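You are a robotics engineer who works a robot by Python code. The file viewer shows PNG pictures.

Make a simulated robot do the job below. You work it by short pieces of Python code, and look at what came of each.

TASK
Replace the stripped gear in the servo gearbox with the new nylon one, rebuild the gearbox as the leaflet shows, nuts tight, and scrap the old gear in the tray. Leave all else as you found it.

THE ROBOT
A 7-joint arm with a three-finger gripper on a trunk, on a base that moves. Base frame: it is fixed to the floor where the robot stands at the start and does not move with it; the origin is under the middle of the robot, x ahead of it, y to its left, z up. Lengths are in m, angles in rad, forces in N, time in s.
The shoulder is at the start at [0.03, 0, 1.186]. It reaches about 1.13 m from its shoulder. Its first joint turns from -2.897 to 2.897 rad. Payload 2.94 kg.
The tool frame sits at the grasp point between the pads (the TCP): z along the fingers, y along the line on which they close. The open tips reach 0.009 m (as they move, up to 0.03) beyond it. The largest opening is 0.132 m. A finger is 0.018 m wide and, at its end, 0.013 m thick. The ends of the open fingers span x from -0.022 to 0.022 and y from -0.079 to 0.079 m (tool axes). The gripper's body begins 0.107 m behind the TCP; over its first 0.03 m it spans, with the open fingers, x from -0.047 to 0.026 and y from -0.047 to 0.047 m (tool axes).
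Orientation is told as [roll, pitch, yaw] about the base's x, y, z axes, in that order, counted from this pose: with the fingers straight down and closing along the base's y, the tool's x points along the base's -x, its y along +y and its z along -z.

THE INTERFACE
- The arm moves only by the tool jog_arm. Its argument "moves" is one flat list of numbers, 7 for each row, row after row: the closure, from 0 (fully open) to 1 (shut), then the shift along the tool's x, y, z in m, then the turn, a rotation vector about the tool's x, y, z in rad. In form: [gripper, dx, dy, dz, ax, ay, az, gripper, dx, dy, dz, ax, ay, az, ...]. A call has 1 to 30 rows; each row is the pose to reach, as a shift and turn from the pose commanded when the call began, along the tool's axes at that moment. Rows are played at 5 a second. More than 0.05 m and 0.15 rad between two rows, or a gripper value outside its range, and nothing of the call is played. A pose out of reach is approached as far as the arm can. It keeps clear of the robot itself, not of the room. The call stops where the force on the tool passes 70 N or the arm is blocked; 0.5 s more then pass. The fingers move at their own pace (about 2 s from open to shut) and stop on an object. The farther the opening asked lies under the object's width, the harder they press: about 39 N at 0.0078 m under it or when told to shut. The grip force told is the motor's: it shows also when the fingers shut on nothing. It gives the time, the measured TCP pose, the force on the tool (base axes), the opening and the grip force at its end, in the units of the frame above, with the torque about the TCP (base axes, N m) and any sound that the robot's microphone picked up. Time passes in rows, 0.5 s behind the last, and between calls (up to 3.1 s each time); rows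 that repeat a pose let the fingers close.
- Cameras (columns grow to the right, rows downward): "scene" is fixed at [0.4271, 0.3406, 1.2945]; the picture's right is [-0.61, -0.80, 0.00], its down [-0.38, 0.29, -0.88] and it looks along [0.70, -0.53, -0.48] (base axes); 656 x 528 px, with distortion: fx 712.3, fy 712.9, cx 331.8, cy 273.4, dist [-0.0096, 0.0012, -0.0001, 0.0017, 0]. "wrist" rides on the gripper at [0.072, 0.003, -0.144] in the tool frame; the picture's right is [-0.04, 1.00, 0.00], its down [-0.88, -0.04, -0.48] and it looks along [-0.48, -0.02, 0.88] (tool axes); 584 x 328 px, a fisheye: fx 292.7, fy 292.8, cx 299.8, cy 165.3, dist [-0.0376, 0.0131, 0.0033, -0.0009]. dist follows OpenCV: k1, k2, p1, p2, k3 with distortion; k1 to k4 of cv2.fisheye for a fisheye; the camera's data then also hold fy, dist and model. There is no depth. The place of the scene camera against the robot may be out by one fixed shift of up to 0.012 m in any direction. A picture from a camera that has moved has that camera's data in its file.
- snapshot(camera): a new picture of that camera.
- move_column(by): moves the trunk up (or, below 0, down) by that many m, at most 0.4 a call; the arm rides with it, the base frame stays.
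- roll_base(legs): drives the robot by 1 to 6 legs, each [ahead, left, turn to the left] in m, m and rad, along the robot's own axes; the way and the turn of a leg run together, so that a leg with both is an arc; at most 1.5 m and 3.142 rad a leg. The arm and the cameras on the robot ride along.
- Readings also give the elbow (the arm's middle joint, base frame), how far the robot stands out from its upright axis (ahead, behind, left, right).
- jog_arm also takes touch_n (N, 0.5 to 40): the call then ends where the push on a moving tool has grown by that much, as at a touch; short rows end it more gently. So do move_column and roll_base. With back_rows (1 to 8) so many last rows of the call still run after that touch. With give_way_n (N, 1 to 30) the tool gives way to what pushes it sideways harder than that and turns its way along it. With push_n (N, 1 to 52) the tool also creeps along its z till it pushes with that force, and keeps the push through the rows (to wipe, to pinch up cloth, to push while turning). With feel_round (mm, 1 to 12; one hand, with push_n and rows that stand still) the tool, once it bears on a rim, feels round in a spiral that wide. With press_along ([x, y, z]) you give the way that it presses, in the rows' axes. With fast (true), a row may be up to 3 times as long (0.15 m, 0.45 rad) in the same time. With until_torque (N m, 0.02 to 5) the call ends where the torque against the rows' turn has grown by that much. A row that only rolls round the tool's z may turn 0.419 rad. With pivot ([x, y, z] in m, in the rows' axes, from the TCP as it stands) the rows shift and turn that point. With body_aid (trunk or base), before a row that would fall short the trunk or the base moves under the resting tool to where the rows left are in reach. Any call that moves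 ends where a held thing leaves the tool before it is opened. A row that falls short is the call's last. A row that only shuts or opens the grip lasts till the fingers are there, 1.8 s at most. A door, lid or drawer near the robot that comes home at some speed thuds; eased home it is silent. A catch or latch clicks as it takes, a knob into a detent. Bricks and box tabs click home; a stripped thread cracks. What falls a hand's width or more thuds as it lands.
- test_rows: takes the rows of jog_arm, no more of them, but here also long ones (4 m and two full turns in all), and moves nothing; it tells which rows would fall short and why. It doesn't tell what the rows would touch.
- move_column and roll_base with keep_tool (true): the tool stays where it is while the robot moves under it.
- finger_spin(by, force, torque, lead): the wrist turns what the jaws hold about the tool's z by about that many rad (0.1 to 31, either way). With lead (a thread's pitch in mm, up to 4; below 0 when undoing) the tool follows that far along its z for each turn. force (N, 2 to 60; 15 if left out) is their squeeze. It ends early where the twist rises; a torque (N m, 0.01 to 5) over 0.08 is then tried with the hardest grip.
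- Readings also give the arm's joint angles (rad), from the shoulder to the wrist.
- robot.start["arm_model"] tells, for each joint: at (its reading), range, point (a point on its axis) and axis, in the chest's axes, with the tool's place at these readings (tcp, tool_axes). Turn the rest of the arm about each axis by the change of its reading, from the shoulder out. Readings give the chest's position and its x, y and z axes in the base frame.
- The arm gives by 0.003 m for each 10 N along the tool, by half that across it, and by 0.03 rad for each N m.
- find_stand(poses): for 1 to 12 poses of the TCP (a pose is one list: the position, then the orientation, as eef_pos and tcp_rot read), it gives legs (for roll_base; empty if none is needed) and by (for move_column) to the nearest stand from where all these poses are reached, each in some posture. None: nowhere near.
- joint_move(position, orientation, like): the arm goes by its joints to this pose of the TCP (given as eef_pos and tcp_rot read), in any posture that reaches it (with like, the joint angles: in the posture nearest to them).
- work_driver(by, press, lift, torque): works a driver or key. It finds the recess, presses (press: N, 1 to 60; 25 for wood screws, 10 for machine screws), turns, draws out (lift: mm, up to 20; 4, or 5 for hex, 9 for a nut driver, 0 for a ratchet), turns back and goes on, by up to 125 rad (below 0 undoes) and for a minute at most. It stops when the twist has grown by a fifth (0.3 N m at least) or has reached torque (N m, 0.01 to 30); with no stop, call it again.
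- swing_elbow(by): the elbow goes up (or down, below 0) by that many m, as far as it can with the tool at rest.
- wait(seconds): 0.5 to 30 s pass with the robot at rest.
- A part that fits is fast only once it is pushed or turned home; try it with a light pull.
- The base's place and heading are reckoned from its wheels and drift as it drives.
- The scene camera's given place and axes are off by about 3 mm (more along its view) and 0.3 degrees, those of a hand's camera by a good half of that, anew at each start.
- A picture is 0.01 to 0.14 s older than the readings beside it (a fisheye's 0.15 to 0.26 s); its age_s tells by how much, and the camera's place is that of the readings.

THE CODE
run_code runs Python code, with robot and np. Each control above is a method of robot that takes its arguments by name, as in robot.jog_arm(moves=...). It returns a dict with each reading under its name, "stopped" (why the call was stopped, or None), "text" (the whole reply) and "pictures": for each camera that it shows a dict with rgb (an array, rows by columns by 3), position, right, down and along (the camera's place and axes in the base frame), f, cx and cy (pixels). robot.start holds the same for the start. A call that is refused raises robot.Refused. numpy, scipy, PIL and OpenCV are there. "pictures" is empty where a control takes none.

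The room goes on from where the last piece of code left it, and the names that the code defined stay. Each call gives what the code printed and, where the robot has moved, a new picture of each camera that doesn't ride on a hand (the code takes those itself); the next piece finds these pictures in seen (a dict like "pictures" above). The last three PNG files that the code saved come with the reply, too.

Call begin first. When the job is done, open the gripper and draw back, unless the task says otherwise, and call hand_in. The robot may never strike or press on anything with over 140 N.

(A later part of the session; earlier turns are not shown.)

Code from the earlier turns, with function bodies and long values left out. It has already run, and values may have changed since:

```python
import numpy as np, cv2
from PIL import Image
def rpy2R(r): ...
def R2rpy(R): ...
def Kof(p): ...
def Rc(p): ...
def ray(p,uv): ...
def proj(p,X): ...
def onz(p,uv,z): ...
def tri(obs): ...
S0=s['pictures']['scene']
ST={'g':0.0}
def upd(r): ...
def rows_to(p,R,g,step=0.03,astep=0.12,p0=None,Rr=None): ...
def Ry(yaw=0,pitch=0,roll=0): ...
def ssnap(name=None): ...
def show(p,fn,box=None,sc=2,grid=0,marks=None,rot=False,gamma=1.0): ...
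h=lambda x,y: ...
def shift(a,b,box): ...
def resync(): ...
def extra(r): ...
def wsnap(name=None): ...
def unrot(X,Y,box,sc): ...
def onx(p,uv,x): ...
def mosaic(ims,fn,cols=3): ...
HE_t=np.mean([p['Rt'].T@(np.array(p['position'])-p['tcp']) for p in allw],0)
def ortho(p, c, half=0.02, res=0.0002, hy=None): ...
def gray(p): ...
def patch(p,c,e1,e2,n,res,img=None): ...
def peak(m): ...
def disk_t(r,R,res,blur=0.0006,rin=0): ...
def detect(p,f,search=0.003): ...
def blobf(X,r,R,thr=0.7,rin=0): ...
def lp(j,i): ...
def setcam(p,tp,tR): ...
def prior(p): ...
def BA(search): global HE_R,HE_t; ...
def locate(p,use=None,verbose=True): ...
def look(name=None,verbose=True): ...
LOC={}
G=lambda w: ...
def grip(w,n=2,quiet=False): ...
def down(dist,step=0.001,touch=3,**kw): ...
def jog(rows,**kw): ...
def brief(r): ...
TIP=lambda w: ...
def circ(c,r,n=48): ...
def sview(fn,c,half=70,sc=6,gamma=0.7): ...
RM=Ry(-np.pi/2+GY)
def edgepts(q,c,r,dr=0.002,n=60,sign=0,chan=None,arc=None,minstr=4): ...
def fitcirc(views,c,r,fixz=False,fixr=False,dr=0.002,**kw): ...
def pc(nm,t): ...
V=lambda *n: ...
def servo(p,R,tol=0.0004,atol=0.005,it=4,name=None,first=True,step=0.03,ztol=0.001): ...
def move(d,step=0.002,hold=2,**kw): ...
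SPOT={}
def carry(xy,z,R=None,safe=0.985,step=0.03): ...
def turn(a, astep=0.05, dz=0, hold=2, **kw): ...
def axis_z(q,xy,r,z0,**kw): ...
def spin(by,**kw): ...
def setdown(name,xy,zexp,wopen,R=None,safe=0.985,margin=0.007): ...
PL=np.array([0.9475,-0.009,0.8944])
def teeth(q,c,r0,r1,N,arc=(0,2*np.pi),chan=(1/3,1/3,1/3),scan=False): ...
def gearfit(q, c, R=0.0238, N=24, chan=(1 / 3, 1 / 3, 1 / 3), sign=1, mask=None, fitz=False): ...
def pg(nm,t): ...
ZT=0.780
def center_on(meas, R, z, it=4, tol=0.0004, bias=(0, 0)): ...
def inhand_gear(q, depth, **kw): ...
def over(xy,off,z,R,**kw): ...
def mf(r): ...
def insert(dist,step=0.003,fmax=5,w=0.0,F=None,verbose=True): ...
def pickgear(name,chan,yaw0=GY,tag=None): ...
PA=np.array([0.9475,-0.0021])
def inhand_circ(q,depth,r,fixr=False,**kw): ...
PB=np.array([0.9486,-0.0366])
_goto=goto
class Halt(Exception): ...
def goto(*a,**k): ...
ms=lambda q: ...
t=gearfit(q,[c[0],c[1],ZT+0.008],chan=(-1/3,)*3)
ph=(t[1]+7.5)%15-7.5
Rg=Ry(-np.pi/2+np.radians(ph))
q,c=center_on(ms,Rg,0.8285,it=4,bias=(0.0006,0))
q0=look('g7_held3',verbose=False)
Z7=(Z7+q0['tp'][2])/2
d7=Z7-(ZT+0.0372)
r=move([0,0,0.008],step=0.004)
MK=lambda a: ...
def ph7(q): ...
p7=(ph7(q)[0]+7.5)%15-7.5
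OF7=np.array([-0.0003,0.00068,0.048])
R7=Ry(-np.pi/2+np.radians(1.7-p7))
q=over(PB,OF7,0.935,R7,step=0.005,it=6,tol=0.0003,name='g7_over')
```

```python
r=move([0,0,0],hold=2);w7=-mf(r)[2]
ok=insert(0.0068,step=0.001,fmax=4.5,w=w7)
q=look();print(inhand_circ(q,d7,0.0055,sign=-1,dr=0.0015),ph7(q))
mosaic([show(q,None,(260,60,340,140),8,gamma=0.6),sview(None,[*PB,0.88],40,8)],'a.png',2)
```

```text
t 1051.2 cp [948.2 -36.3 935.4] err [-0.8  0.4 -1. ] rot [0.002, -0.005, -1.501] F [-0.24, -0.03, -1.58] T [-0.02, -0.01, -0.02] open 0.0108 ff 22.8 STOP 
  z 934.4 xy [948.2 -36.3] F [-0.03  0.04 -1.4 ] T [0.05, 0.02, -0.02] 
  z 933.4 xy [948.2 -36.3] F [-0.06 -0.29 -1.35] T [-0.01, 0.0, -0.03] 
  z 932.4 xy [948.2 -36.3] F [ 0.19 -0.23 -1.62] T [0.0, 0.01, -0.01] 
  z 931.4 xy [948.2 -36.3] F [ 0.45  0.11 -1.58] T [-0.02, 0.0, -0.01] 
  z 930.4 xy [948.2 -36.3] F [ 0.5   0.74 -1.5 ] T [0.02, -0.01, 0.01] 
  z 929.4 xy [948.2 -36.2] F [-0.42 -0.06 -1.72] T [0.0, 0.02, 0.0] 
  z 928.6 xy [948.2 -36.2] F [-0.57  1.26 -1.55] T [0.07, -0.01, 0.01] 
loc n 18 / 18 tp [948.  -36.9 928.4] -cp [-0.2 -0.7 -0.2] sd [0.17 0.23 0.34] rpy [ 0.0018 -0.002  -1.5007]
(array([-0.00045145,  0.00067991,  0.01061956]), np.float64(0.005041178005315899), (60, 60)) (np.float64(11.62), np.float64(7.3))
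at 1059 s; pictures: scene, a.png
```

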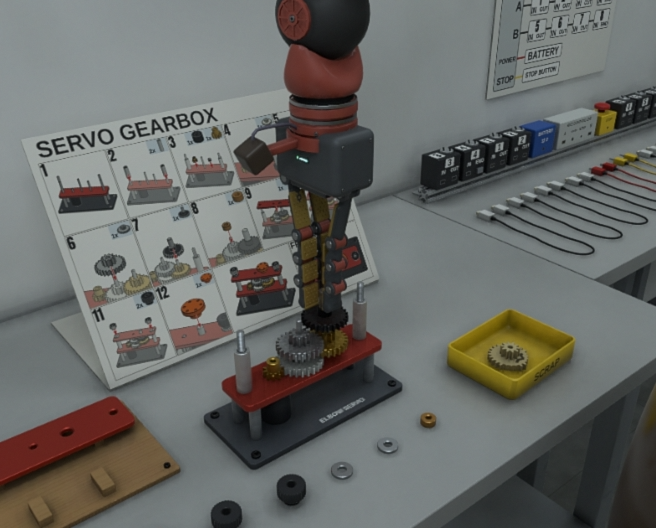

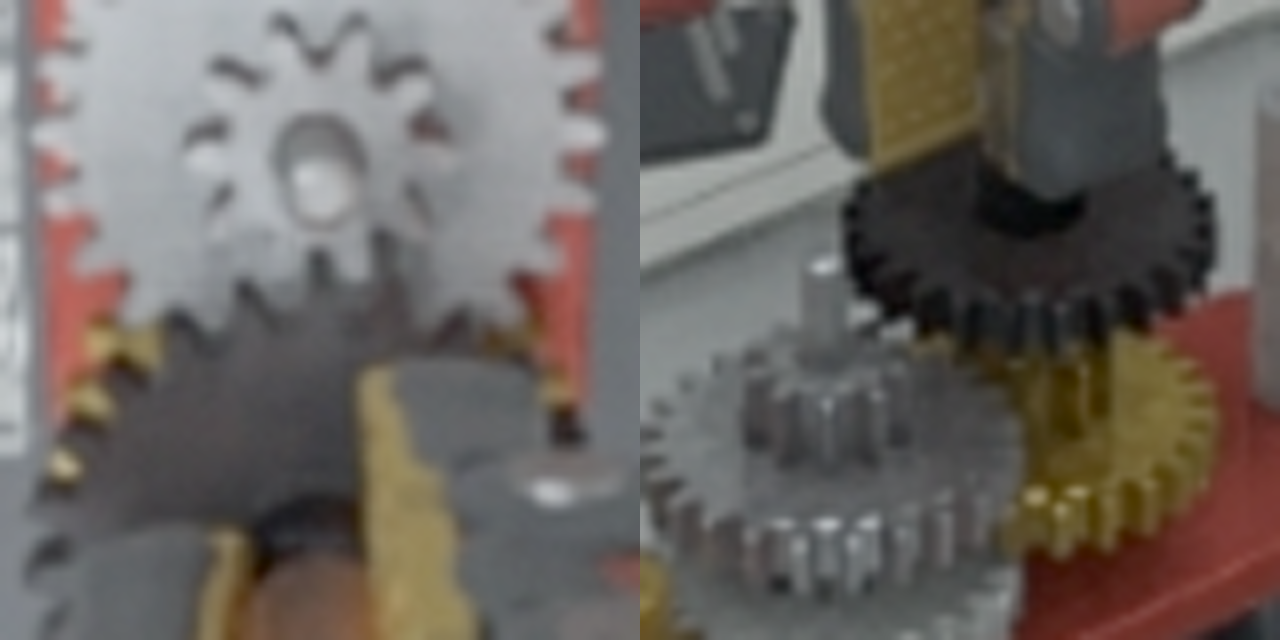

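```python
ok=insert(0.016,step=0.0012,fmax=3.5,w=1.4)
q=look('g7_seat');print(inhand_circ(q,d7,0.0055,sign=-1,dr=0.0015),ph7(q))
mosaic([show(q,None,(260,60,340,140),8,gamma=0.6),sview(None,[*PB,0.88],40,8)],'a.png',2)
```

```text
z 927.4 xy [948.2 -36. ] F [-0.12  0.36 -1.39] T [0.01, 0.0, 0.01] 
  z 926.2 xy [948.2 -36. ] F [ 0.31 -0.72 -1.31] T [-0.08, -0.01, -0.02] 
  z 925.0 xy [948.2 -36.1] F [ 0.6   0.25 -1.6 ] T [0.02, -0.02, 0.0] 
  z 923.8 xy [948.2 -36.1] F [ 0.54  1.77 -1.12] T [0.1, -0.04, -0.01] 
  z 922.6 xy [948.2 -35.9] F [ 0.73  2.92 -0.45] T [0.1, -0.05, -0.03] 
  z 921.4 xy [948.3 -35.6] F [-0.38  0.34 -1.23] T [-0.03, 0.02, -0.01] 
  z 920.2 xy [948.3 -35.6] F [-0.22 -0.98 -1.06] T [0.0, 0.01, 0.01] 
  z 919.0 xy [948.3 -35.7] F [-0.14 -0.98 -1.17] T [-0.03, -0.01, 0.0] 
  z 917.8 xy [948.3 -35.8] F [ 1.66 -0.28 -1.52] T [0.0, -0.09, 0.02] 
  z 916.6 xy [948.5 -35.8] F [-0.53 -0.48  0.86] T [-0.02, 0.05, -0.04] 
  z 915.9 xy [948.5 -35.8] F [-1.11  0.1   1.6 ] T [-0.06, 0.06, -0.01] 
  z 915.2 xy [948.4 -35.8] F [-0.6  0.9  3.9] T [0.01, 0.06, 0.0] 
loc n 15 / 15 tp [947.9 -36.5 916.9] -cp [-0.5 -0.7  1.7] sd [0.18 0.26 0.37] rpy [ 1.400e-03 -2.800e-03 -1.501e+00]
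(array([-0.0004737 ,  0.00069719,  0.01061956]), np.float64(0.005031393822351988), (60, 60)) (np.float64(12.07), np.float64(18.6))
at 1072 s; pictures: scene, a.png
```

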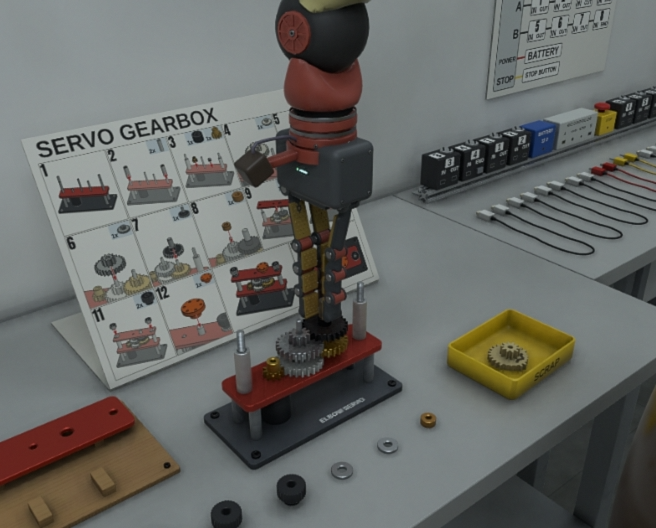

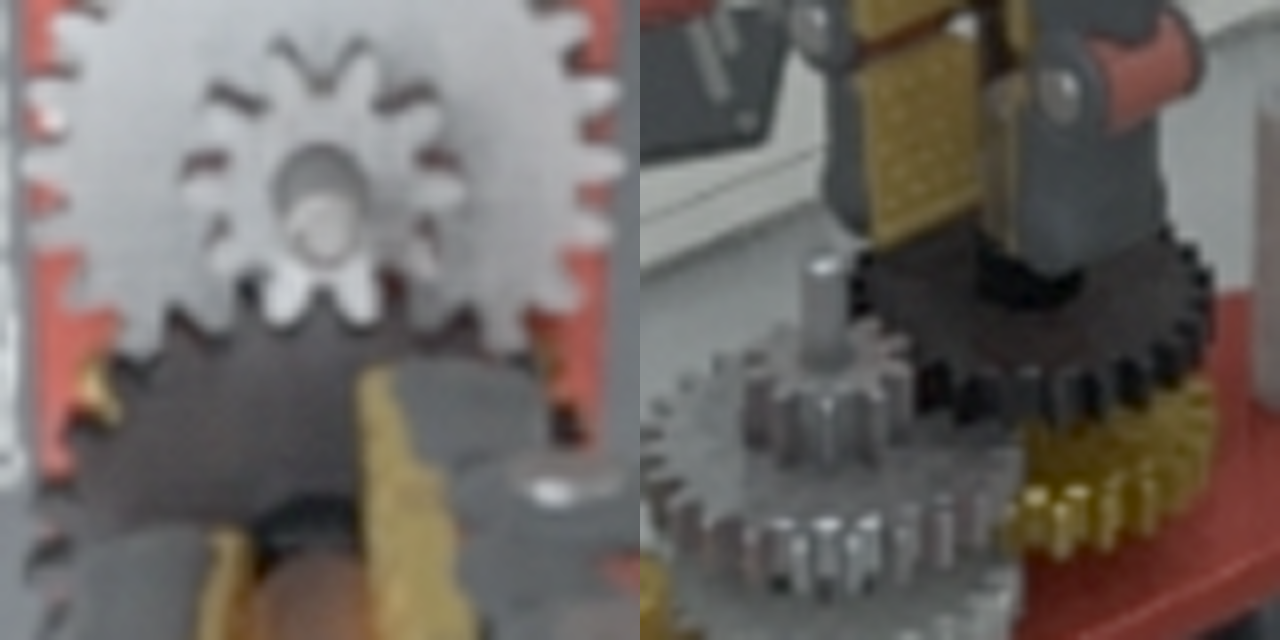

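```python
move([0,0,0.0012],hold=2)
grip(0.013,quiet=True);grip(0.026)
move([0,0,0.035],step=0.005,quiet=True)
q=look('after7');a=show(q,None,(230,60,370,210),4)
def picksmall(name,r,ztop,zgrasp,wopen,wnear,wgrip,bias,R=RM,touch=False,**kw):
    p0=SPOT[name][0]
    grip(wopen,quiet=True)
    carry(p0[:2],zgrasp+0.03,R,safe=0.965)
    q=look(verbose=False);c=np.array([q['tp'][0],q['tp'][1],ztop])
    c=fitcirc([q],c,r,fixz=True,dr=0.004,**kw)[0]
    ms=lambda q:fitcirc([q],c,r,fixz=True,dr=0.002,**kw)[0]
    t=fitcirc([q],c,r,fixz=True,dr=0.002,**kw);pc(name,t);c=t[0]
    q,c=center_on(ms,R,zgrasp+0.022,it=2,bias=(bias,0))
    q,c=center_on(ms,R,zgrasp+(0.004 if touch else 0),it=4,bias=(bias,0))
    if touch:
        rr=down(0.008,0.0005,1.5);rr=move([0,0,-0.0002],hold=2)
    zs=[look(verbose=False)['tp'][2]]
    grip(wnear,quiet=True);zs.append(look(verbose=False)['tp'][2]);rr=grip(wgrip,3)
    q0=look(name+'_held2',verbose=False);zs.append(q0['tp'][2]);depth=np.mean(zs)-ztop;print('z',np.round(zs,4),'depth',depth)
    rr=move([0,0,0.015],step=0.002)
    q1=look(name+'_up2',verbose=False)
    for k in (q0,q1): print(inhand_circ(k,depth,r,dr=0.002,**kw))
    return inhand_circ(q1,depth,r,dr=0.002,**kw)[0],[show(k,None,(230,60,370,210),4) for k in (q0,q1)]
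BR=dict(sign=-1,chan=[0.8,0.4,-0.4])
ob,ims=picksmall('bush',0.0083,ZT+0.008,0.8105,0.028,0.020,0.011,0.0005,**BR)
mosaic([a]+ims,'a.png',3)
```

```text
t 1072.2 cp [948.4 -35.8 916.4] err [-0.2 -0.3  1.2] rot [0.003, -0.002, -1.501] F [-0.6, 0.93, 2.21] T [0.07, 0.03, -0.03] open 0.0108 ff 23.1 STOP 
t 1074.4 cp [948.4 -35.8 916.4] err [-0.5 -0.8 -0.8] rot [0.001, -0.003, -1.501] F [0.01, 0.23, 0.33] T [0.01, 0.0, 0.02] open 0.0255 ff 0.1 STOP 
loc n 18 / 18 tp [947.7 -36.3 951. ] -cp [-0.7 -0.5 -0.4] sd [0.18 0.27 0.33] rpy [ 6.0000e-04 -3.7000e-03 -1.5011e+00]
t 1082.3 cp [840.  -95.  840.5] err [-0.9  0.4 -2.4] rot [0.003, 0.001, -1.539] F [0.44, -0.14, -0.27] T [0.02, -0.02, 0.0] open 0.0274 ff 0.1 STOP 
bush [842.28 -95.6  788.  ] 8.06 (59, 60)
 centre e [2.22 0.02 0.  ] tp [839.4 -95.6 839.6] rpy [ 2.5000e-03  1.0000e-04 -1.5392e+00]
 centre e [-0.83 -0.15  0.  ] tp [842.2 -95.2 831.2] rpy [ 1.6000e-03  1.5000e-03 -1.5394e+00]
 centre e [-0.82 -0.15  0.  ] tp [842.2 -95.2 831.2] rpy [ 1.6000e-03  1.5000e-03 -1.5394e+00]
 centre e [-0.24  0.09  0.  ] tp [842.1 -95.6 809.3] rpy [ 6.0000e-04  8.0000e-04 -1.5392e+00]
t 1086.8 cp [841.4 -95.1 810.5] err [-1.4 -0.1 -1.9] rot [0.0, -0.004, -1.54] F [-0.19, 0.04, 0.06] T [-0.04, 0.01, -0.05] open 0.0158 ff 18.6 STOP 
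z [0.8093 0.8094 0.8088] depth 0.021172717796321128
t 1088.9 cp [841.4 -95.1 825.5] err [ 0.3  0.  -1.1] rot [0.0, -0.004, -1.54] F [-0.24, 0.06, -0.46] T [-0.02, 0.01, 0.0] open 0.0158 ff 19.1 STOP 
(array([-0.00067415,  0.00020835,  0.02117272]), np.float64(0.008118108189006417), (60, 60))
(array([-0.00065566,  0.00018671,  0.02117272]), np.float64(0.00808035411990166), (58, 60))
at 1089 s; pictures: scene, a.png
```

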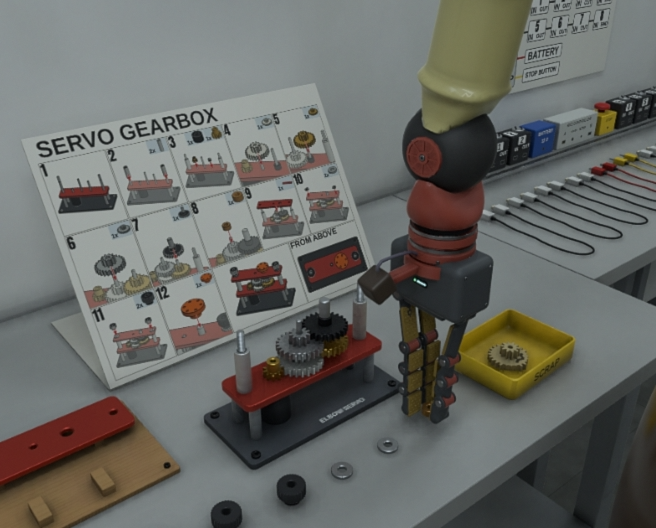

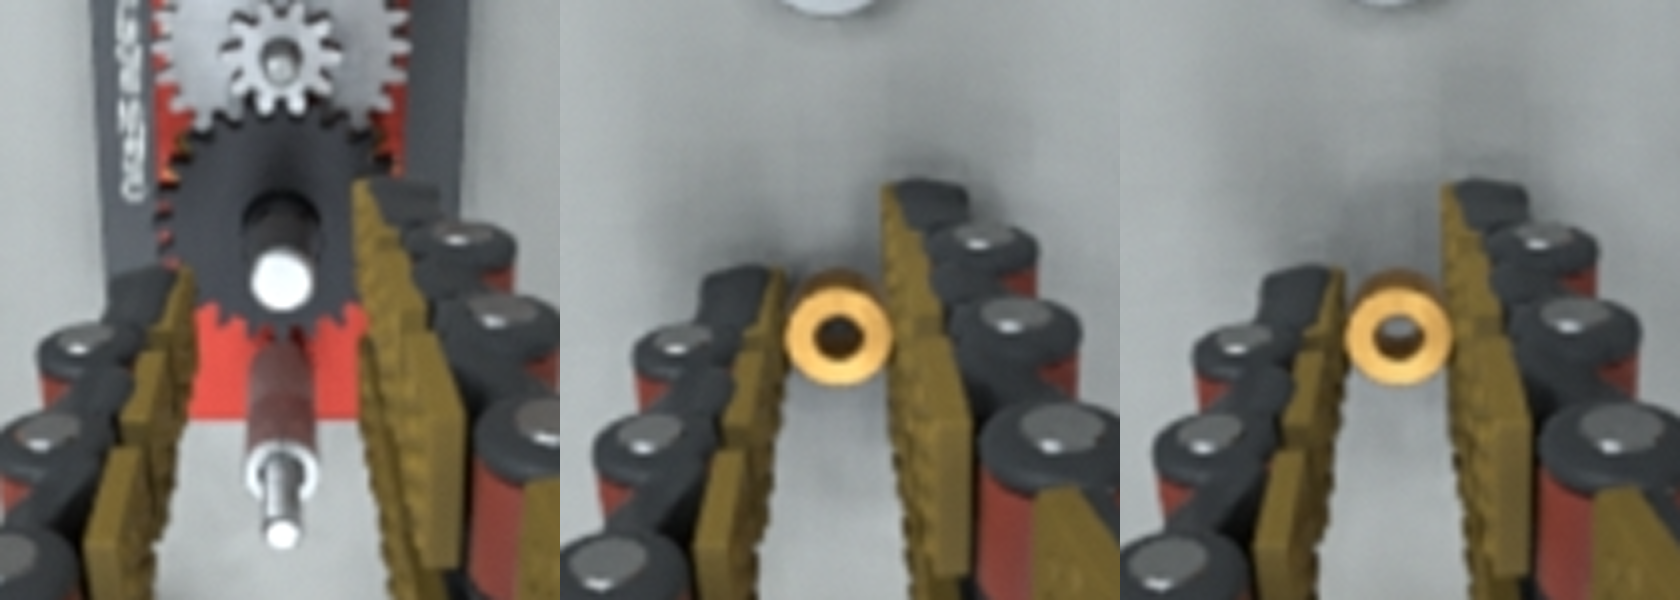

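```python
qq=LOC['b_held'];o=inhand_circ(qq,qq['tp'][2]-0.8874,0.0083,dr=0.002,**BR)[0];print('ref centre',qq['tp']+qq['tR']@o)
ST['off']=np.array([0.0008,0.0003,0.0005])
goto([ST['cp'][0],ST['cp'][1],0.965],step=0.015,quiet=True)
goto([*(PA+ST['off'][:2]),0.965],RM,step=0.02,quiet=True)
PA=np.array([0.94755,-0.0021])
q=over(PA,ob,0.94,RM,step=0.008,it=2)
q=over(PA,ob,0.9268,RM,step=0.005,it=6,tol=0.0003,name='b_over')
print(inhand_circ(q,ob[2],0.0083,dr=0.002,**BR),ST['r']['opening'],ST['r']['finger_force'])
assert ST['r']['finger_force']>10
r=move([0,0,0],hold=2)
ok=insert(0.008,step=0.001,fmax=4,w=0.1)
if ok: ok=insert(0.014,step=0.0015,fmax=3,w=0.1)
q=look('b_seat')
mosaic([show(q,None,(230,40,370,210),4),sview(None,[*PA,0.885],50,6.8)],'a.png',2)
```

```text
ref centre [ 0.94727455 -0.0022789   0.88740215]
 servo n 18 e [ 0.76  0.32 -0.21] a [-0.2  2.4 -2.5] sd [0.16 0.15 0.22]
 servo n 18 e [-0.19  0.07  0.31] a [-0.5  1.5 -2.6] sd [0.16 0.15 0.22]
 servo n 17 e [-0.93  0.11 -0.41] a [-0.9  1.6 -2.5] sd [0.17 0.14 0.23]
 servo n 17 e [ 0.07 -0.21 -0.32] a [-0.7  1.7 -2.9] sd [0.17 0.14 0.23]
(array([-0.00065843,  0.00032021,  0.02117272]), np.float64(0.008227169304194436), (58, 60)) 0.0158 18.1
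t 1098.3 cp [ 9.478e+02 -7.000e-01  9.270e+02] err [-0.  -0.2  0.4] rot [0.004, 0.0, -1.538] F [-0.02, -0.11, 0.0] T [-0.02, -0.01, 0.0] open 0.0158 ff 17.9 STOP 
  z 926.0 xy [ 9.478e+02 -7.000e-01] F [0.09 0.16 0.06] T [0.03, 0.01, 0.01] 
  z 925.0 xy [ 9.478e+02 -7.000e-01] F [0.18 0.01 0.18] T [0.03, -0.02, 0.0] 
  z 924.0 xy [ 9.478e+02 -7.000e-01] F [-0.17  0.15 -0.03] T [-0.01, -0.01, -0.02] 
  z 923.0 xy [ 9.478e+02 -7.000e-01] F [-0.03 -0.02 -0.35] T [-0.02, 0.0, -0.02] 
  z 922.0 xy [ 9.478e+02 -7.000e-01] F [ 0.03 -1.12  0.05] T [-0.07, -0.04, -0.01] 
  z 921.0 xy [ 9.478e+02 -8.000e-01] F [-0.16 -0.08 -0.17] T [-0.01, -0.03, 0.01] 
  z 920.0 xy [ 9.478e+02 -8.000e-01] F [ 0.05 -0.15 -0.33] T [0.01, -0.02, -0.03] 
  z 919.0 xy [ 9.478e+02 -8.000e-01] F [ 0.24  0.08 -0.11] T [0.02, -0.03, 0.02] 
  z 917.5 xy [ 9.478e+02 -8.000e-01] F [ 0.51 -0.24 -0.25] T [-0.01, -0.02, 0.01] 
  z 916.0 xy [ 9.478e+02 -8.000e-01] F [-0.01 -0.47 -0.23] T [-0.01, 0.02, -0.01] 
  z 914.5 xy [ 9.478e+02 -8.000e-01] F [-0.75 -0.67  0.07] T [-0.03, 0.04, -0.03] 
  z 913.0 xy [ 9.477e+02 -8.000e-01] F [-0.12 -1.23 -1.01] T [-0.04, -0.01, -0.02] 
  z 911.5 xy [947.7  -1. ] F [-0.04 -0.02  0.  ] T [0.0, -0.05, 0.02] 
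  z 910.0 xy [947.7  -1. ] F [ 0.25 -0.55  0.06] T [-0.01, 0.02, 0.01] 
  z 908.5 xy [947.7  -1. ] F [ 0.12 -0.3   0.68] T [-0.01, 0.01, -0.03] 
  z 907.0 xy [947.7  -1. ] F [-1.08 -0.36  4.72] T [-0.04, 0.04, 0.03] 
loc n 15 / 15 tp [947.   -1.8 908.5] -cp [-0.7 -0.8  1.5] sd [0.17 0.14 0.23] rpy [ 7.0000e-04 -3.0000e-04 -1.5392e+00]
at 1116 s; pictures: scene, a.png
```

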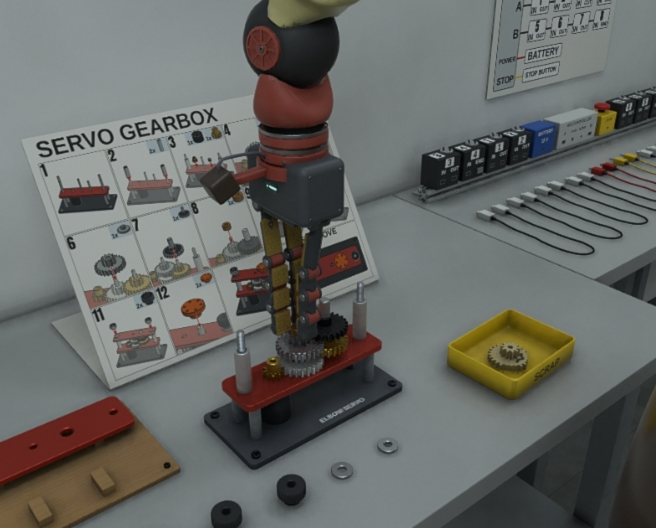

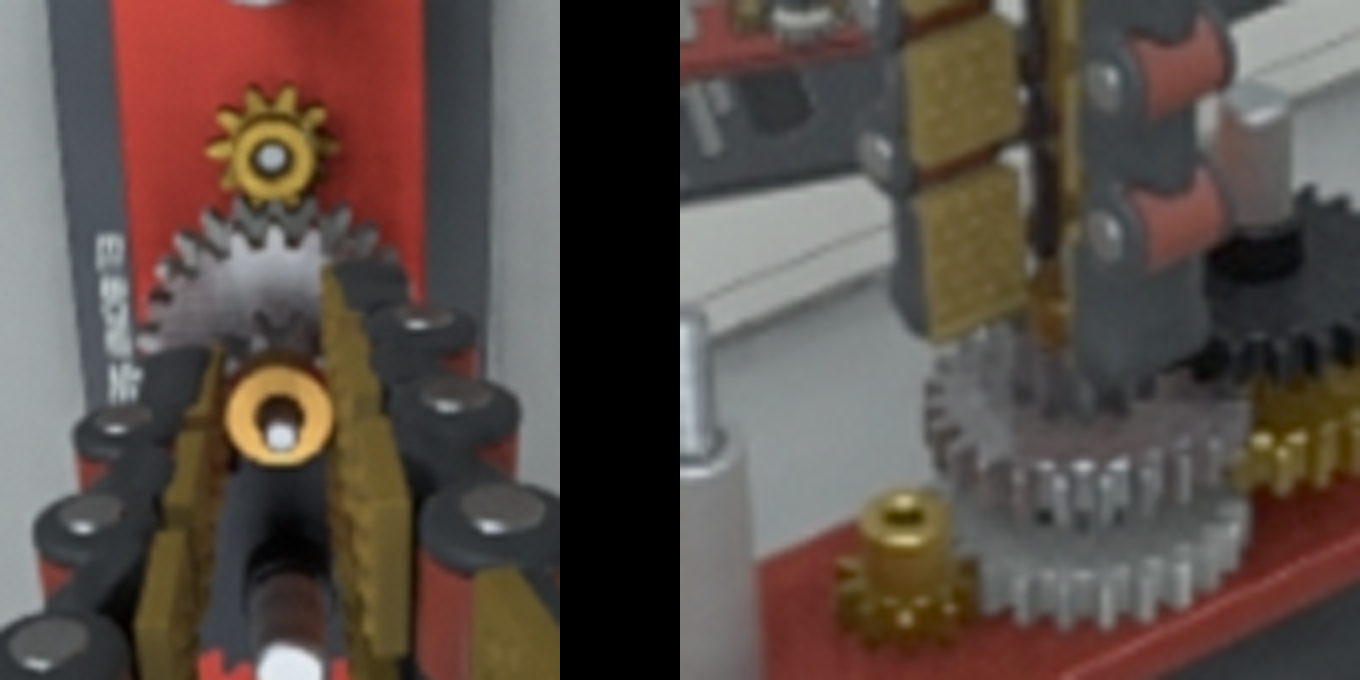

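```python
move([0,0,0.0018],hold=2)
grip(0.018,quiet=True);grip(0.025)
move([0,0,0.035],step=0.005,quiet=True)
grip(0.07,quiet=True)
goto([0.948,-0.06,0.95],RM,hold=2,quiet=True)
q=look('after8');a=ortho(q,[0.947,-0.01,0.877],0.035,0.00015,0.075)[0]
pc('shaft',fitcirc([q],[*PB,0.9065],0.0055,fixz=True,sign=-1,dr=0.0015))
b=sview(None,[*PA,0.875],70,5)
mosaic([a,b],'a.png',2)
def holes(q,depth,guess=None):
    Rz=Ry(-np.pi/2);qq=setcam(q,np.zeros(3),Rz);out=[]
    for y,r in [(0.0775,0.0052),(0.0067,0.0042),(-0.0279,0.007),(-0.078,0.0052)]:
        c=np.array([0,y,-depth])+(0 if guess is None else guess)
        t=fitcirc([qq],c,r,fixz=True,dr=0.002,sign=1,chan=[0.8,-0.4,-0.4]);out.append(np.r_[t[0][:2],t[1],t[2][0]/1000])
    return np.array(out)
for nm in ('pl_held','pl_up'): print(nm,np.round(holes(LOC[nm],0.0196)*1000,2))
p0=SPOT['plate'][0]
carry(p0[:2]+[0.0005,-0.0003],0.8215,RM,safe=0.975)
q=look('pl_pre');print(np.round(holes(q,0.0206)*1000,2))
show(q,'b.png',(150,0,450,300),3)
```

```text
t 1116.8 cp [947.7  -1.  908.8] err [ 0.1 -0.9 -1.2] rot [0.004, 0.0, -1.538] F [-0.73, -0.27, 2.34] T [-0.03, 0.02, 0.0] open 0.0158 ff 17.9 STOP 
t 1118.7 cp [947.7  -1.  908.8] err [-1.  -0.2 -1.1] rot [0.001, -0.002, -1.538] F [-0.53, 0.04, 0.21] T [-0.01, 0.0, 0.04] open 0.0252 ff 0.0 STOP 
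loc n 17 / 18 tp [947.6 -60.  950. ] -cp [-0.4 -0.  -0. ] sd [0.18 0.25 0.22] rpy [ 1.3000e-03 -8.0000e-04 -1.5379e+00]
shaft [948.53 -36.54 906.5 ] 5.46 (43, 60)
pl_held [[  0.    77.71   5.1   60.  ]
 [ -0.27   7.     3.79  60.  ]
 [ -0.19 -27.43   7.15  38.  ]
 [ -0.29 -78.     4.93  36.  ]]
pl_up [[ -0.16  77.89   4.78  60.  ]
 [ -0.26   7.07   3.69  50.  ]
 [ -0.36 -27.43   7.11  51.  ]
 [ -0.4  -77.46   4.5   43.  ]]
t 1129.3 cp [1039.5  254.2  821.5] err [-0.6 -1.3 -0.1] rot [0.002, 0.001, -1.539] F [-0.05, 0.3, -0.56] T [0.0, 0.01, 0.0] open 0.0704 ff 0.1 STOP 
loc: no features
[[ -0.13  78.88   4.88  60.  ]
 [ -0.23   6.37   4.04  53.  ]
 [ -0.38 -28.63   7.09  49.  ]
 [ -0.45 -79.18   4.59  48.  ]]
at 1129 s; pictures: scene, b.png
```

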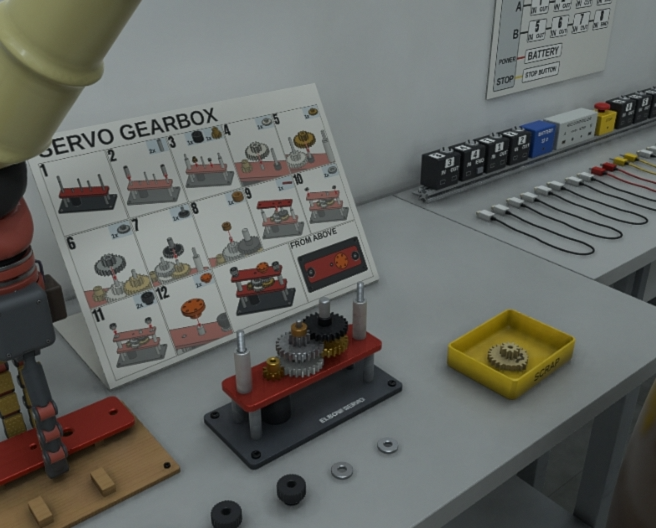

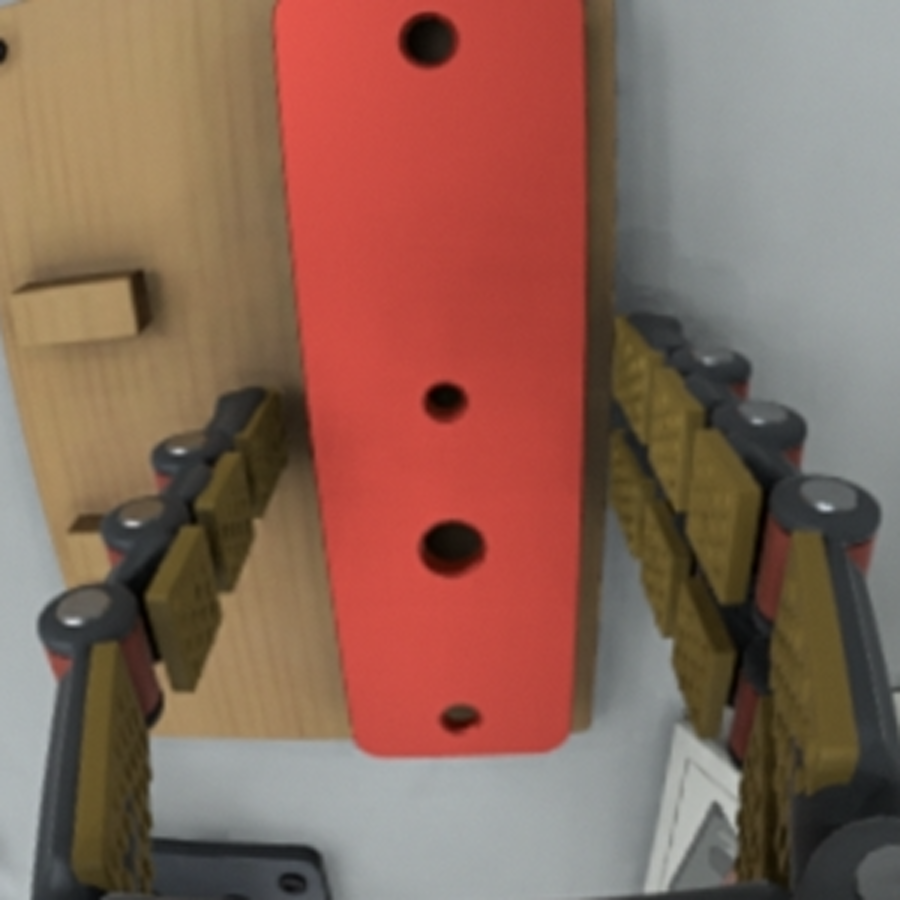

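```python
mosaic([a,b],'train.png',2)
move([0,0,0.0012],hold=2)
grip(0.058,quiet=True);r=grip(0.047,3)
q0=look('pl_held2',verbose=False)
r=move([0,0,0.02],step=0.002)
q=look('pl_up2',verbose=False)
def plate_inhand(q):
    d=0.0196
    for i in range(3):
        H=holes(q,d);s=np.hypot(*(H[0,:2]-H[3,:2]));d=(d+HE_t[2]*-1)*0.1555/s+HE_t[2]
    H=holes(q,d);return d,H
for k in (LOC['pl_up'],q0,q):
    d,H=plate_inhand(k);print(round(d*1000,2),np.round(H*1000,2).tolist())
```

```text
t 1129.9 cp [1039.5  254.2  822.7] err [-0.4 -0.3 -1.3] rot [0.002, 0.001, -1.539] F [-0.13, 0.02, 0.36] T [-0.01, 0.0, 0.02] open 0.0704 ff 0.1 STOP 
t 1132.9 cp [1039.5  254.2  822.7] err [-0.3  0.1 -1.5] rot [0.002, -0.001, -1.539] F [-0.38, -0.22, 0.52] T [-0.17, 0.03, 0.0] open 0.0558 ff 38.6 STOP 
t 1135.6 cp [1039.5  254.2  842.7] err [-0.1  0.6 -0.5] rot [0.005, 0.003, -1.539] F [0.16, -0.02, -1.45] T [0.01, -0.02, -0.05] open 0.0558 ff 37.5 STOP 
19.71 [[-0.16, 77.91, 4.78, 60.0], [-0.28, 6.99, 3.71, 49.0], [-0.35, -27.48, 7.12, 49.0], [-0.37, -77.52, 4.5, 39.0]]
19.65 [[-0.22, 78.18, 4.76, 59.0], [-0.31, 7.06, 3.97, 51.0], [-0.2, -27.48, 6.98, 54.0], [-0.37, -77.34, 4.66, 40.0]]
20.02 [[-0.25, 78.19, 4.93, 60.0], [-0.32, 6.99, 4.0, 54.0], [-0.19, -27.73, 7.02, 52.0], [-0.42, -77.33, 4.62, 44.0]]
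at 1136 s; pictures: scene
```

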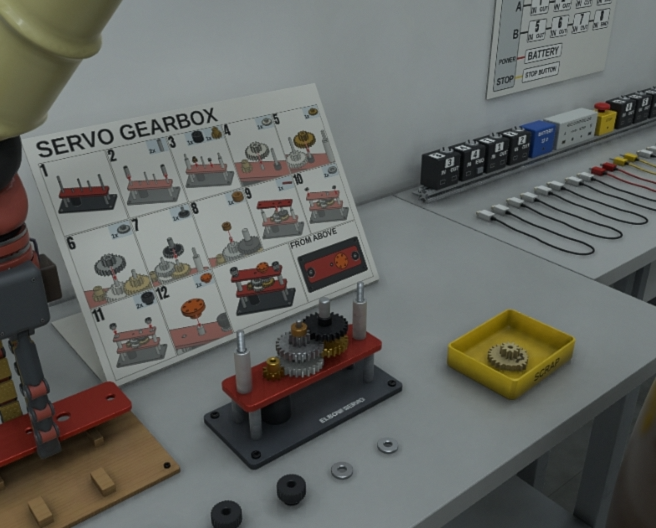

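```python
Image.open('train.png').resize((1600,560)).save('a.png')
RP=Ry(-1.5408)
goto([ST['cp'][0],ST['cp'][1],0.975],step=0.015,quiet=True)
ST['off']=np.array([0.0006,0.0003,0.0005])
goto([0.9485,-0.009,0.975],RP,step=0.02,quiet=True)
q=servo([0.94795,-0.0092,0.95],RP,step=0.008,it=2)
q=servo([0.94795,-0.0092,0.9375],RP,step=0.005,it=6,tol=0.00035,name='pl_over')
d,H=plate_inhand(q);print(round(d*1000,2),np.round(H*1000,2).tolist())
mosaic([show(q,None,(220,0,380,270),3),sview(None,PL+[0,0,0.01],90,4.5)],'b.png',2)
```

```text
servo n 17 e [-0.5   0.1   0.27] a [ 1.8 -1.1 -1.9] sd [0.19 0.27 0.37]
 servo n 17 e [0.51 0.26 0.12] a [ 2.1 -0.4 -1.2] sd [0.19 0.27 0.36]
 servo n 16 e [ 0.35 -0.12 -0.35] a [ 1.6 -0.3 -1.5] sd [0.21 0.26 0.36]
 servo n 16 e [ 0.21 -0.29 -0.1 ] a [ 1.7 -1.1 -1.5] sd [0.21 0.26 0.37]
 servo n 16 e [-0.14 -0.36  0.02] a [ 1.6 -1.  -1.6] sd [0.21 0.26 0.37]
 servo n 16 e [-0.71  0.9   0.27] a [ 1.3 -1.2 -1.9] sd [0.21 0.26 0.37]
 servo n 16 e [-0.33 -0.02 -0.58] a [ 2.1 -0.1 -1.4] sd [0.21 0.26 0.37]
19.84 [[-0.22, 78.35, 4.81, 60.0], [-0.29, 7.18, 3.78, 51.0], [-0.34, -27.45, 7.1, 50.0], [-0.35, -77.16, 4.6, 40.0]]
at 1148 s; pictures: scene, a.png, b.png
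```

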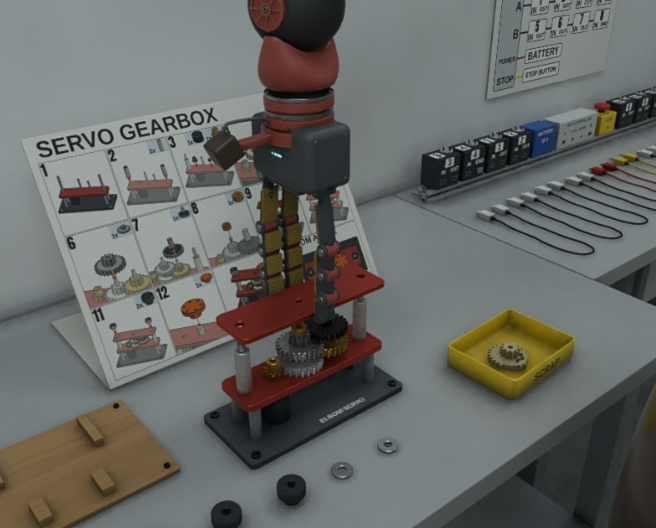

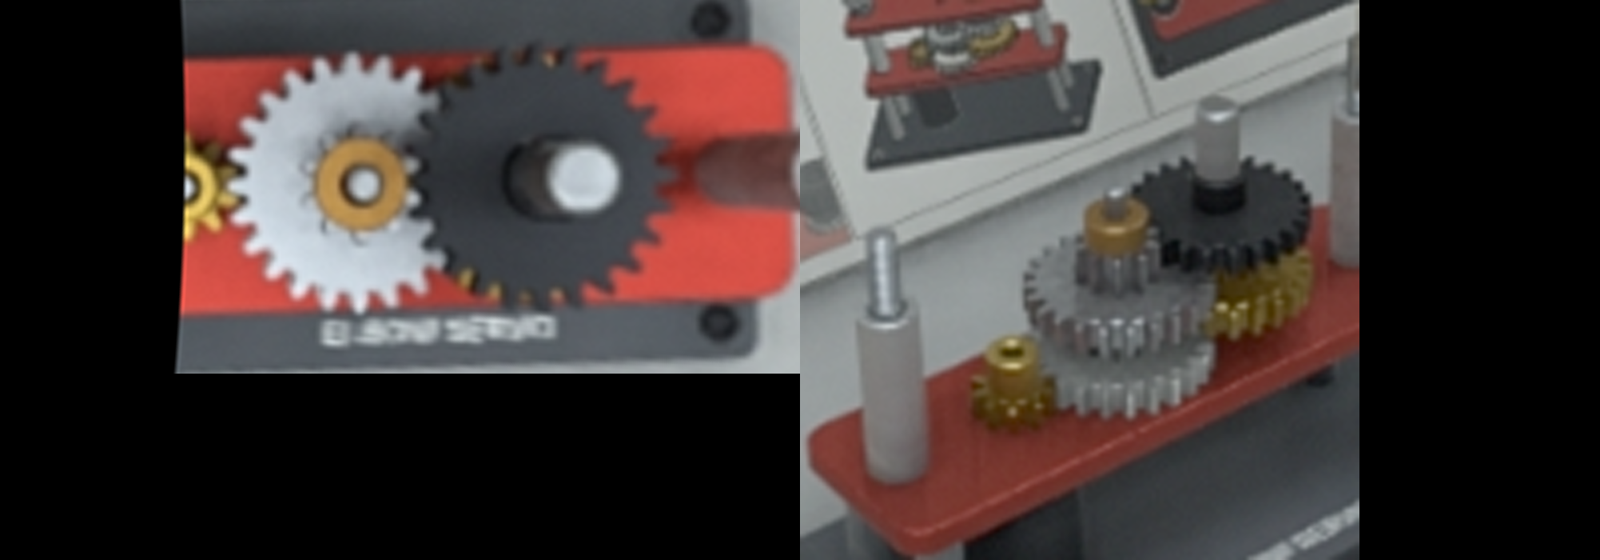

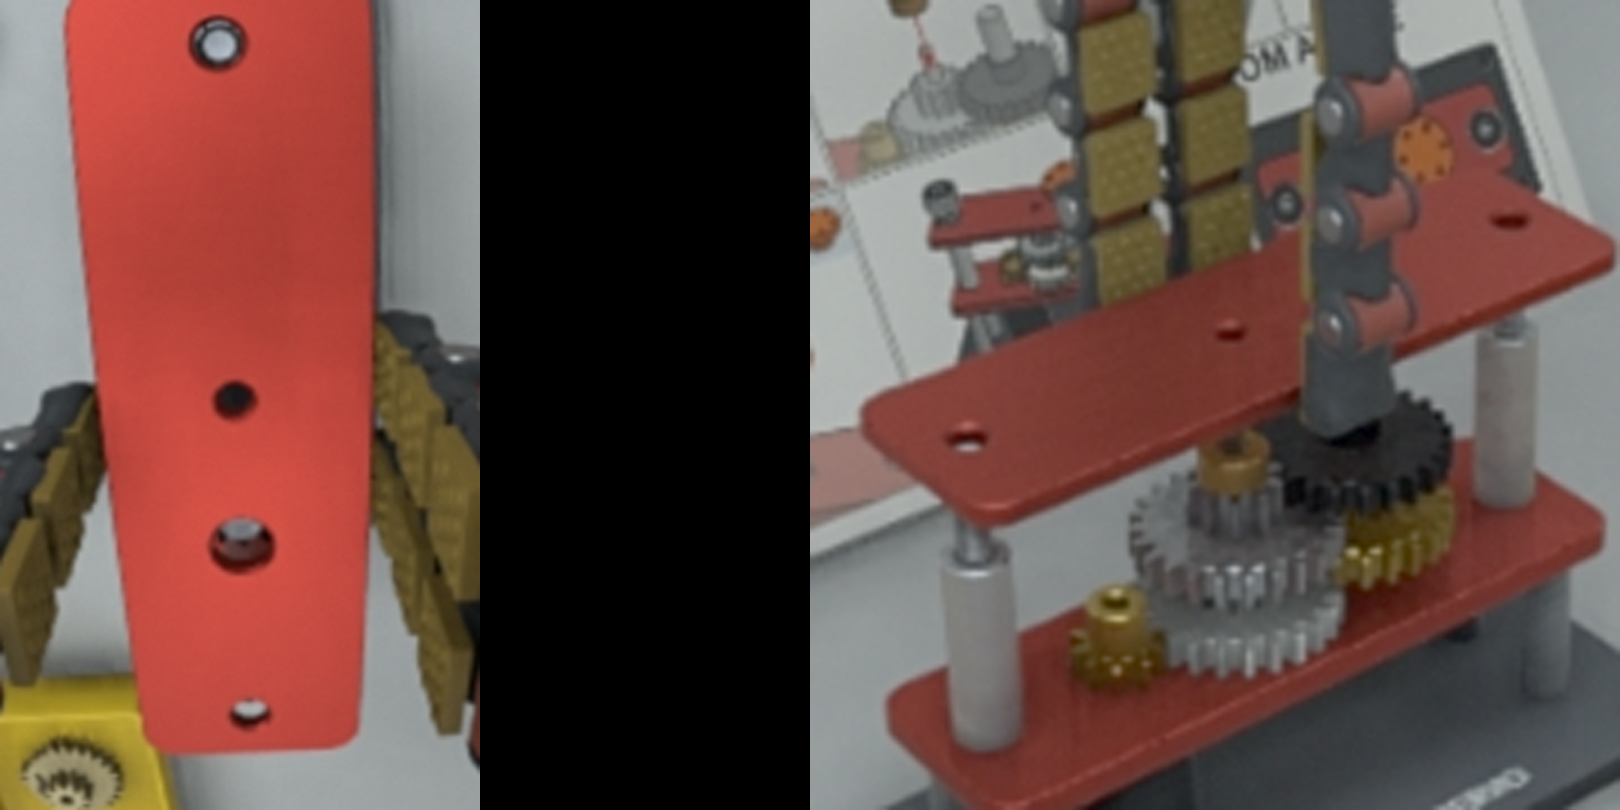

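```python
ok=insert(0.010,step=0.001,fmax=4,w=1.4)
if ok: ok=insert(0.018,step=0.0015,fmax=5,w=1.4)
q=look('pl_seat')
d,H=plate_inhand(q);print(round(d*1000,2),np.round(H*1000,2).tolist())
mosaic([show(q,None,(220,0,380,270),3),sview(None,PL,90,4.5)],'b.png',2)
```

```text
z 937.2 xy [948.5  -8.5] F [ 0.38  0.1  -1.59] T [-0.02, 0.03, -0.05] 
  z 936.2 xy [948.5  -8.5] F [-0.48  0.12 -1.67] T [0.02, -0.02, -0.03] 
  z 935.2 xy [948.5  -8.5] F [-0.08  0.29 -1.76] T [0.0, 0.0, -0.02] 
  z 934.2 xy [948.5  -8.5] F [ 0.13  0.23 -1.48] T [0.01, -0.01, -0.03] 
  z 933.2 xy [948.5  -8.5] F [ 1.35 -0.13 -1.34] T [0.01, -0.05, -0.07] 
  z 932.2 xy [948.6  -8.5] F [ 1.22  0.6  -1.41] T [0.0, -0.03, -0.06] 
  z 931.2 xy [948.8  -8.5] F [ 0.    0.22 -1.74] T [-0.03, -0.02, -0.01] 
  z 930.2 xy [948.8  -8.5] F [-0.06 -0.34 -1.56] T [-0.01, 0.03, -0.02] 
  z 929.2 xy [948.8  -8.5] F [ 0.22 -0.13 -2.01] T [-0.02, 0.0, 0.0] 
  z 928.2 xy [948.8  -8.5] F [-0.08 -0.3  -1.4 ] T [-0.01, 0.02, -0.03] 
  z 926.7 xy [948.8  -8.5] F [ 0.    0.26 -1.44] T [-0.02, -0.01, 0.0] 
  z 925.2 xy [948.8  -8.5] F [ 0.14  0.17 -1.77] T [0.0, 0.0, 0.01] 
  z 923.7 xy [948.8  -8.5] F [-0.1  -0.05 -1.53] T [0.01, -0.03, -0.02] 
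  z 922.2 xy [948.8  -8.5] F [ 0.22  0.04 -1.14] T [0.01, 0.03, -0.03] 
  z 920.7 xy [948.8  -8.5] F [-0.19  0.03 -1.34] T [0.01, -0.04, -0.01] 
  z 919.2 xy [948.8  -8.5] F [-0.04  0.2  -2.38] T [-0.02, -0.01, -0.01] 
  z 917.7 xy [948.8  -8.5] F [-0.65  0.24 -1.51] T [0.0, 0.0, -0.09] 
  z 916.2 xy [948.8  -8.5] F [ 0.05  0.22 -1.57] T [0.0, -0.01, 0.0] 
  z 914.7 xy [948.8  -8.5] F [ 0.21 -0.19 -1.62] T [-0.01, 0.01, -0.02] 
  z 913.2 xy [948.8  -8.5] F [-0.02 -0.05 -0.9 ] T [-0.05, 0.01, -0.04] 
  z 911.7 xy [948.8  -8.5] F [-0.45 -0.29  2.34] T [-0.38, -0.02, 0.01] 
  z 911.0 xy [948.8  -8.5] F [-1.47 -0.59  5.3 ] T [-0.42, 0.06, -0.09] 
loc n 13 / 13 tp [948.5  -9.3 913.5] -cp [-0.2 -0.8  2.5] sd [0.22 0.28 0.4 ] rpy [-0.0022 -0.0026 -1.5398]
19.11 [[-0.1, 78.12, 5.14, 60.0], [-0.35, 7.69, 3.67, 56.0], [-0.31, -27.11, 7.22, 35.0], [-0.48, -77.48, 5.08, 32.0]]
at 1172 s; pictures: scene, b.png
```

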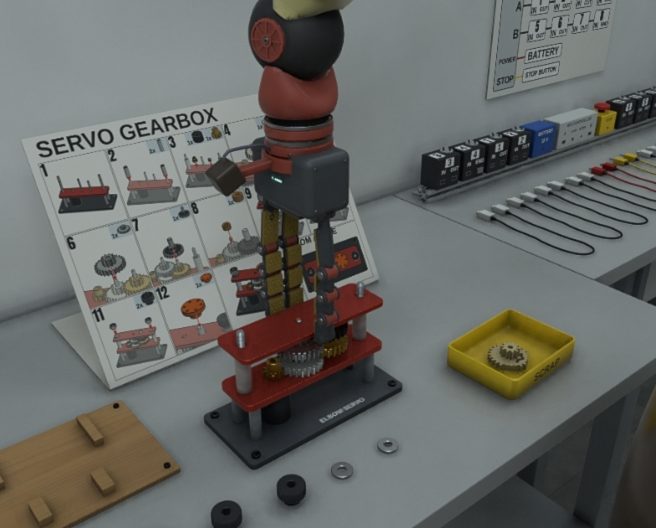

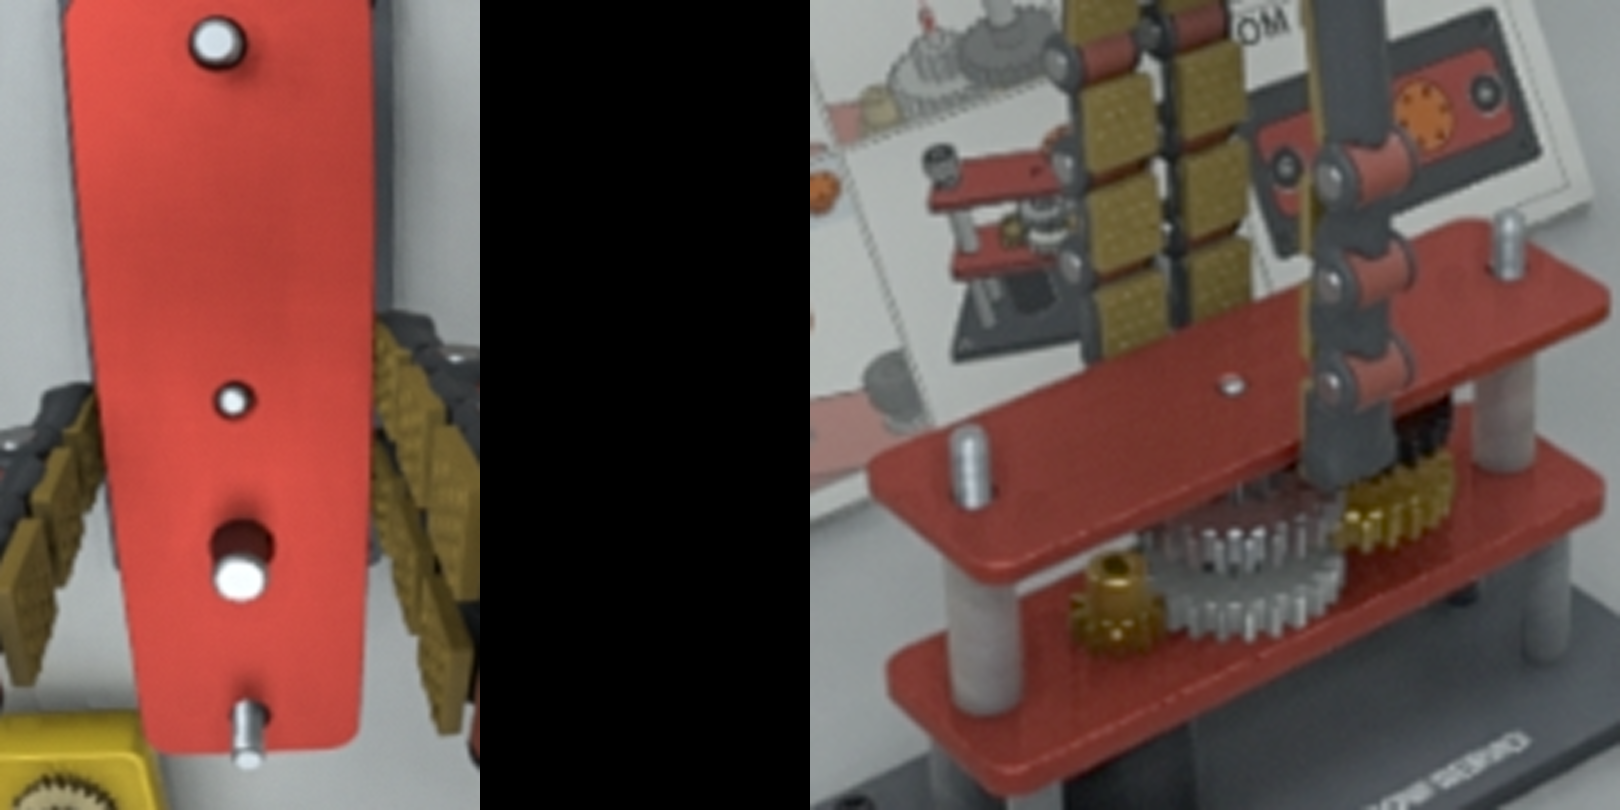

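```python
move([-0.0005,0,0.002],hold=2)
grip(0.058,quiet=True);grip(0.069)
move([0,0,0.04],step=0.005,quiet=True)
q=look('after9');a=show(q,None,(230,0,370,210),2.85)
WB=dict(sign=-1)
ow,ims=picksmall('wL',0.0108,ZT+0.004,0.8100,0.029,0.0245,0.017,0.0003,touch=True,**WB)
mosaic([a]+ims,'a.png',3)
for nm in ('wl_held','wr_held'):
    qq=LOC[nm];o=inhand_circ(qq,qq['tp'][2]-0.8984,0.0108,dr=0.002,**WB);print('ref centre',qq['tp']+qq['tR']@o[0],o)
```

```text
t 1173.1 cp [948.3  -8.5 913. ] err [-1.1 -0.6  1.4] rot [0.001, -0.002, -1.538] F [0.36, 0.01, 2.48] T [0.02, 0.01, 0.07] open 0.0558 ff 38.4 STOP 
t 1175.3 cp [948.3  -8.5 913. ] err [-1.2 -1.   1. ] rot [0.005, 0.001, -1.538] F [0.04, -0.22, 0.31] T [0.04, 0.01, -0.03] open 0.0692 ff 0.0 STOP 
loc n 18 / 18 tp [947.8  -8.9 952.8] -cp [-0.5 -0.4 -0.2] sd [0.18 0.28 0.34] rpy [ 0.0033  0.0022 -1.5386]
t 1183.8 cp [840.  25. 840.] err [ 0.3 -2.  -1.7] rot [0.003, 0.001, -1.538] F [0.2, 0.19, -0.38] T [0.01, 0.01, 0.0] open 0.0289 ff 0.1 STOP 
wL [840.15  23.85 784.  ] 10.53 (59, 60)
 centre e [1.12 0.49 0.  ] tp [838.6  23.2 839.2] rpy [ 0.0029  0.0023 -1.5367]
 centre e [ 0.26 -0.74  0.  ] tp [839.5  24.5 830.7] rpy [ 1.800e-03  1.100e-03 -1.537e+00]
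 centre e [ 0.26 -0.71  0.  ] tp [839.5  24.5 830.7] rpy [ 1.800e-03  1.000e-03 -1.537e+00]
 centre e [-1.08 -0.78  0.  ] tp [840.5  24.9 812.5] rpy [ 1.900e-03  1.100e-03 -1.539e+00]
 centre e [-0.54  0.14  0.  ] tp [840.3  23.9 812.1] rpy [ 2.0000e-03  3.0000e-04 -1.5374e+00]
 centre e [0.87 0.5  0.  ] tp [839.   23.7 813.4] rpy [ 3.2000e-03 -3.0000e-04 -1.5378e+00]
t 1189.9 cp [840.2  24.3 809.9] err [-0.6 -0.9  0. ] rot [0.003, 0.001, -1.538] F [0.2, 0.0, -0.6] T [0.0, -0.02, 0.0] open 0.0289 ff 0.1 STOP stopped in row 8: the force on the tool changed by as much as was asked; the commanded pose now lies on the ro
t 1190.5 cp [840.2  24.3 809.7] err [-0.6 -0.9  0.3] rot [0.003, 0.001, -1.538] F [-0.16, -0.36, 0.33] T [0.03, -0.01, 0.0] open 0.0289 ff 0.1 STOP 
t 1192.7 cp [840.2  24.3 809.7] err [ 0.4  1.6 -0.2] rot [-0.001, -0.003, -1.537] F [-0.17, 0.28, 0.16] T [0.04, -0.02, 0.03] open 0.0205 ff 14.4 STOP 
z [0.8099 0.8098 0.8095] depth 0.02575979677104434
t 1194.8 cp [840.2  24.3 824.7] err [ 0.3 -1.2  0.3] rot [-0.001, -0.003, -1.537] F [-0.41, -0.11, -0.23] T [0.01, -0.05, 0.02] open 0.0205 ff 14.0 STOP 
(array([0.00013258, 0.00021006, 0.0257598 ]), np.float64(0.010684838706331525), (60, 60))
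(array([0.00016182, 0.00020641, 0.0257598 ]), np.float64(0.010652053387097191), (59, 60))
ref centre [0.94489889 0.06923317 0.89840122] (array([0.00010737, 0.00019708, 0.02523767]), np.float64(0.010710204937960597), (53, 60))
ref centre [ 0.95040571 -0.08685229  0.89839847] (array([-6.08974561e-04,  8.05299119e-05,  2.52495297e-02]), np.float64(0.010709673802687288), (55, 60))
at 1195 s; pictures: scene, a.png
```

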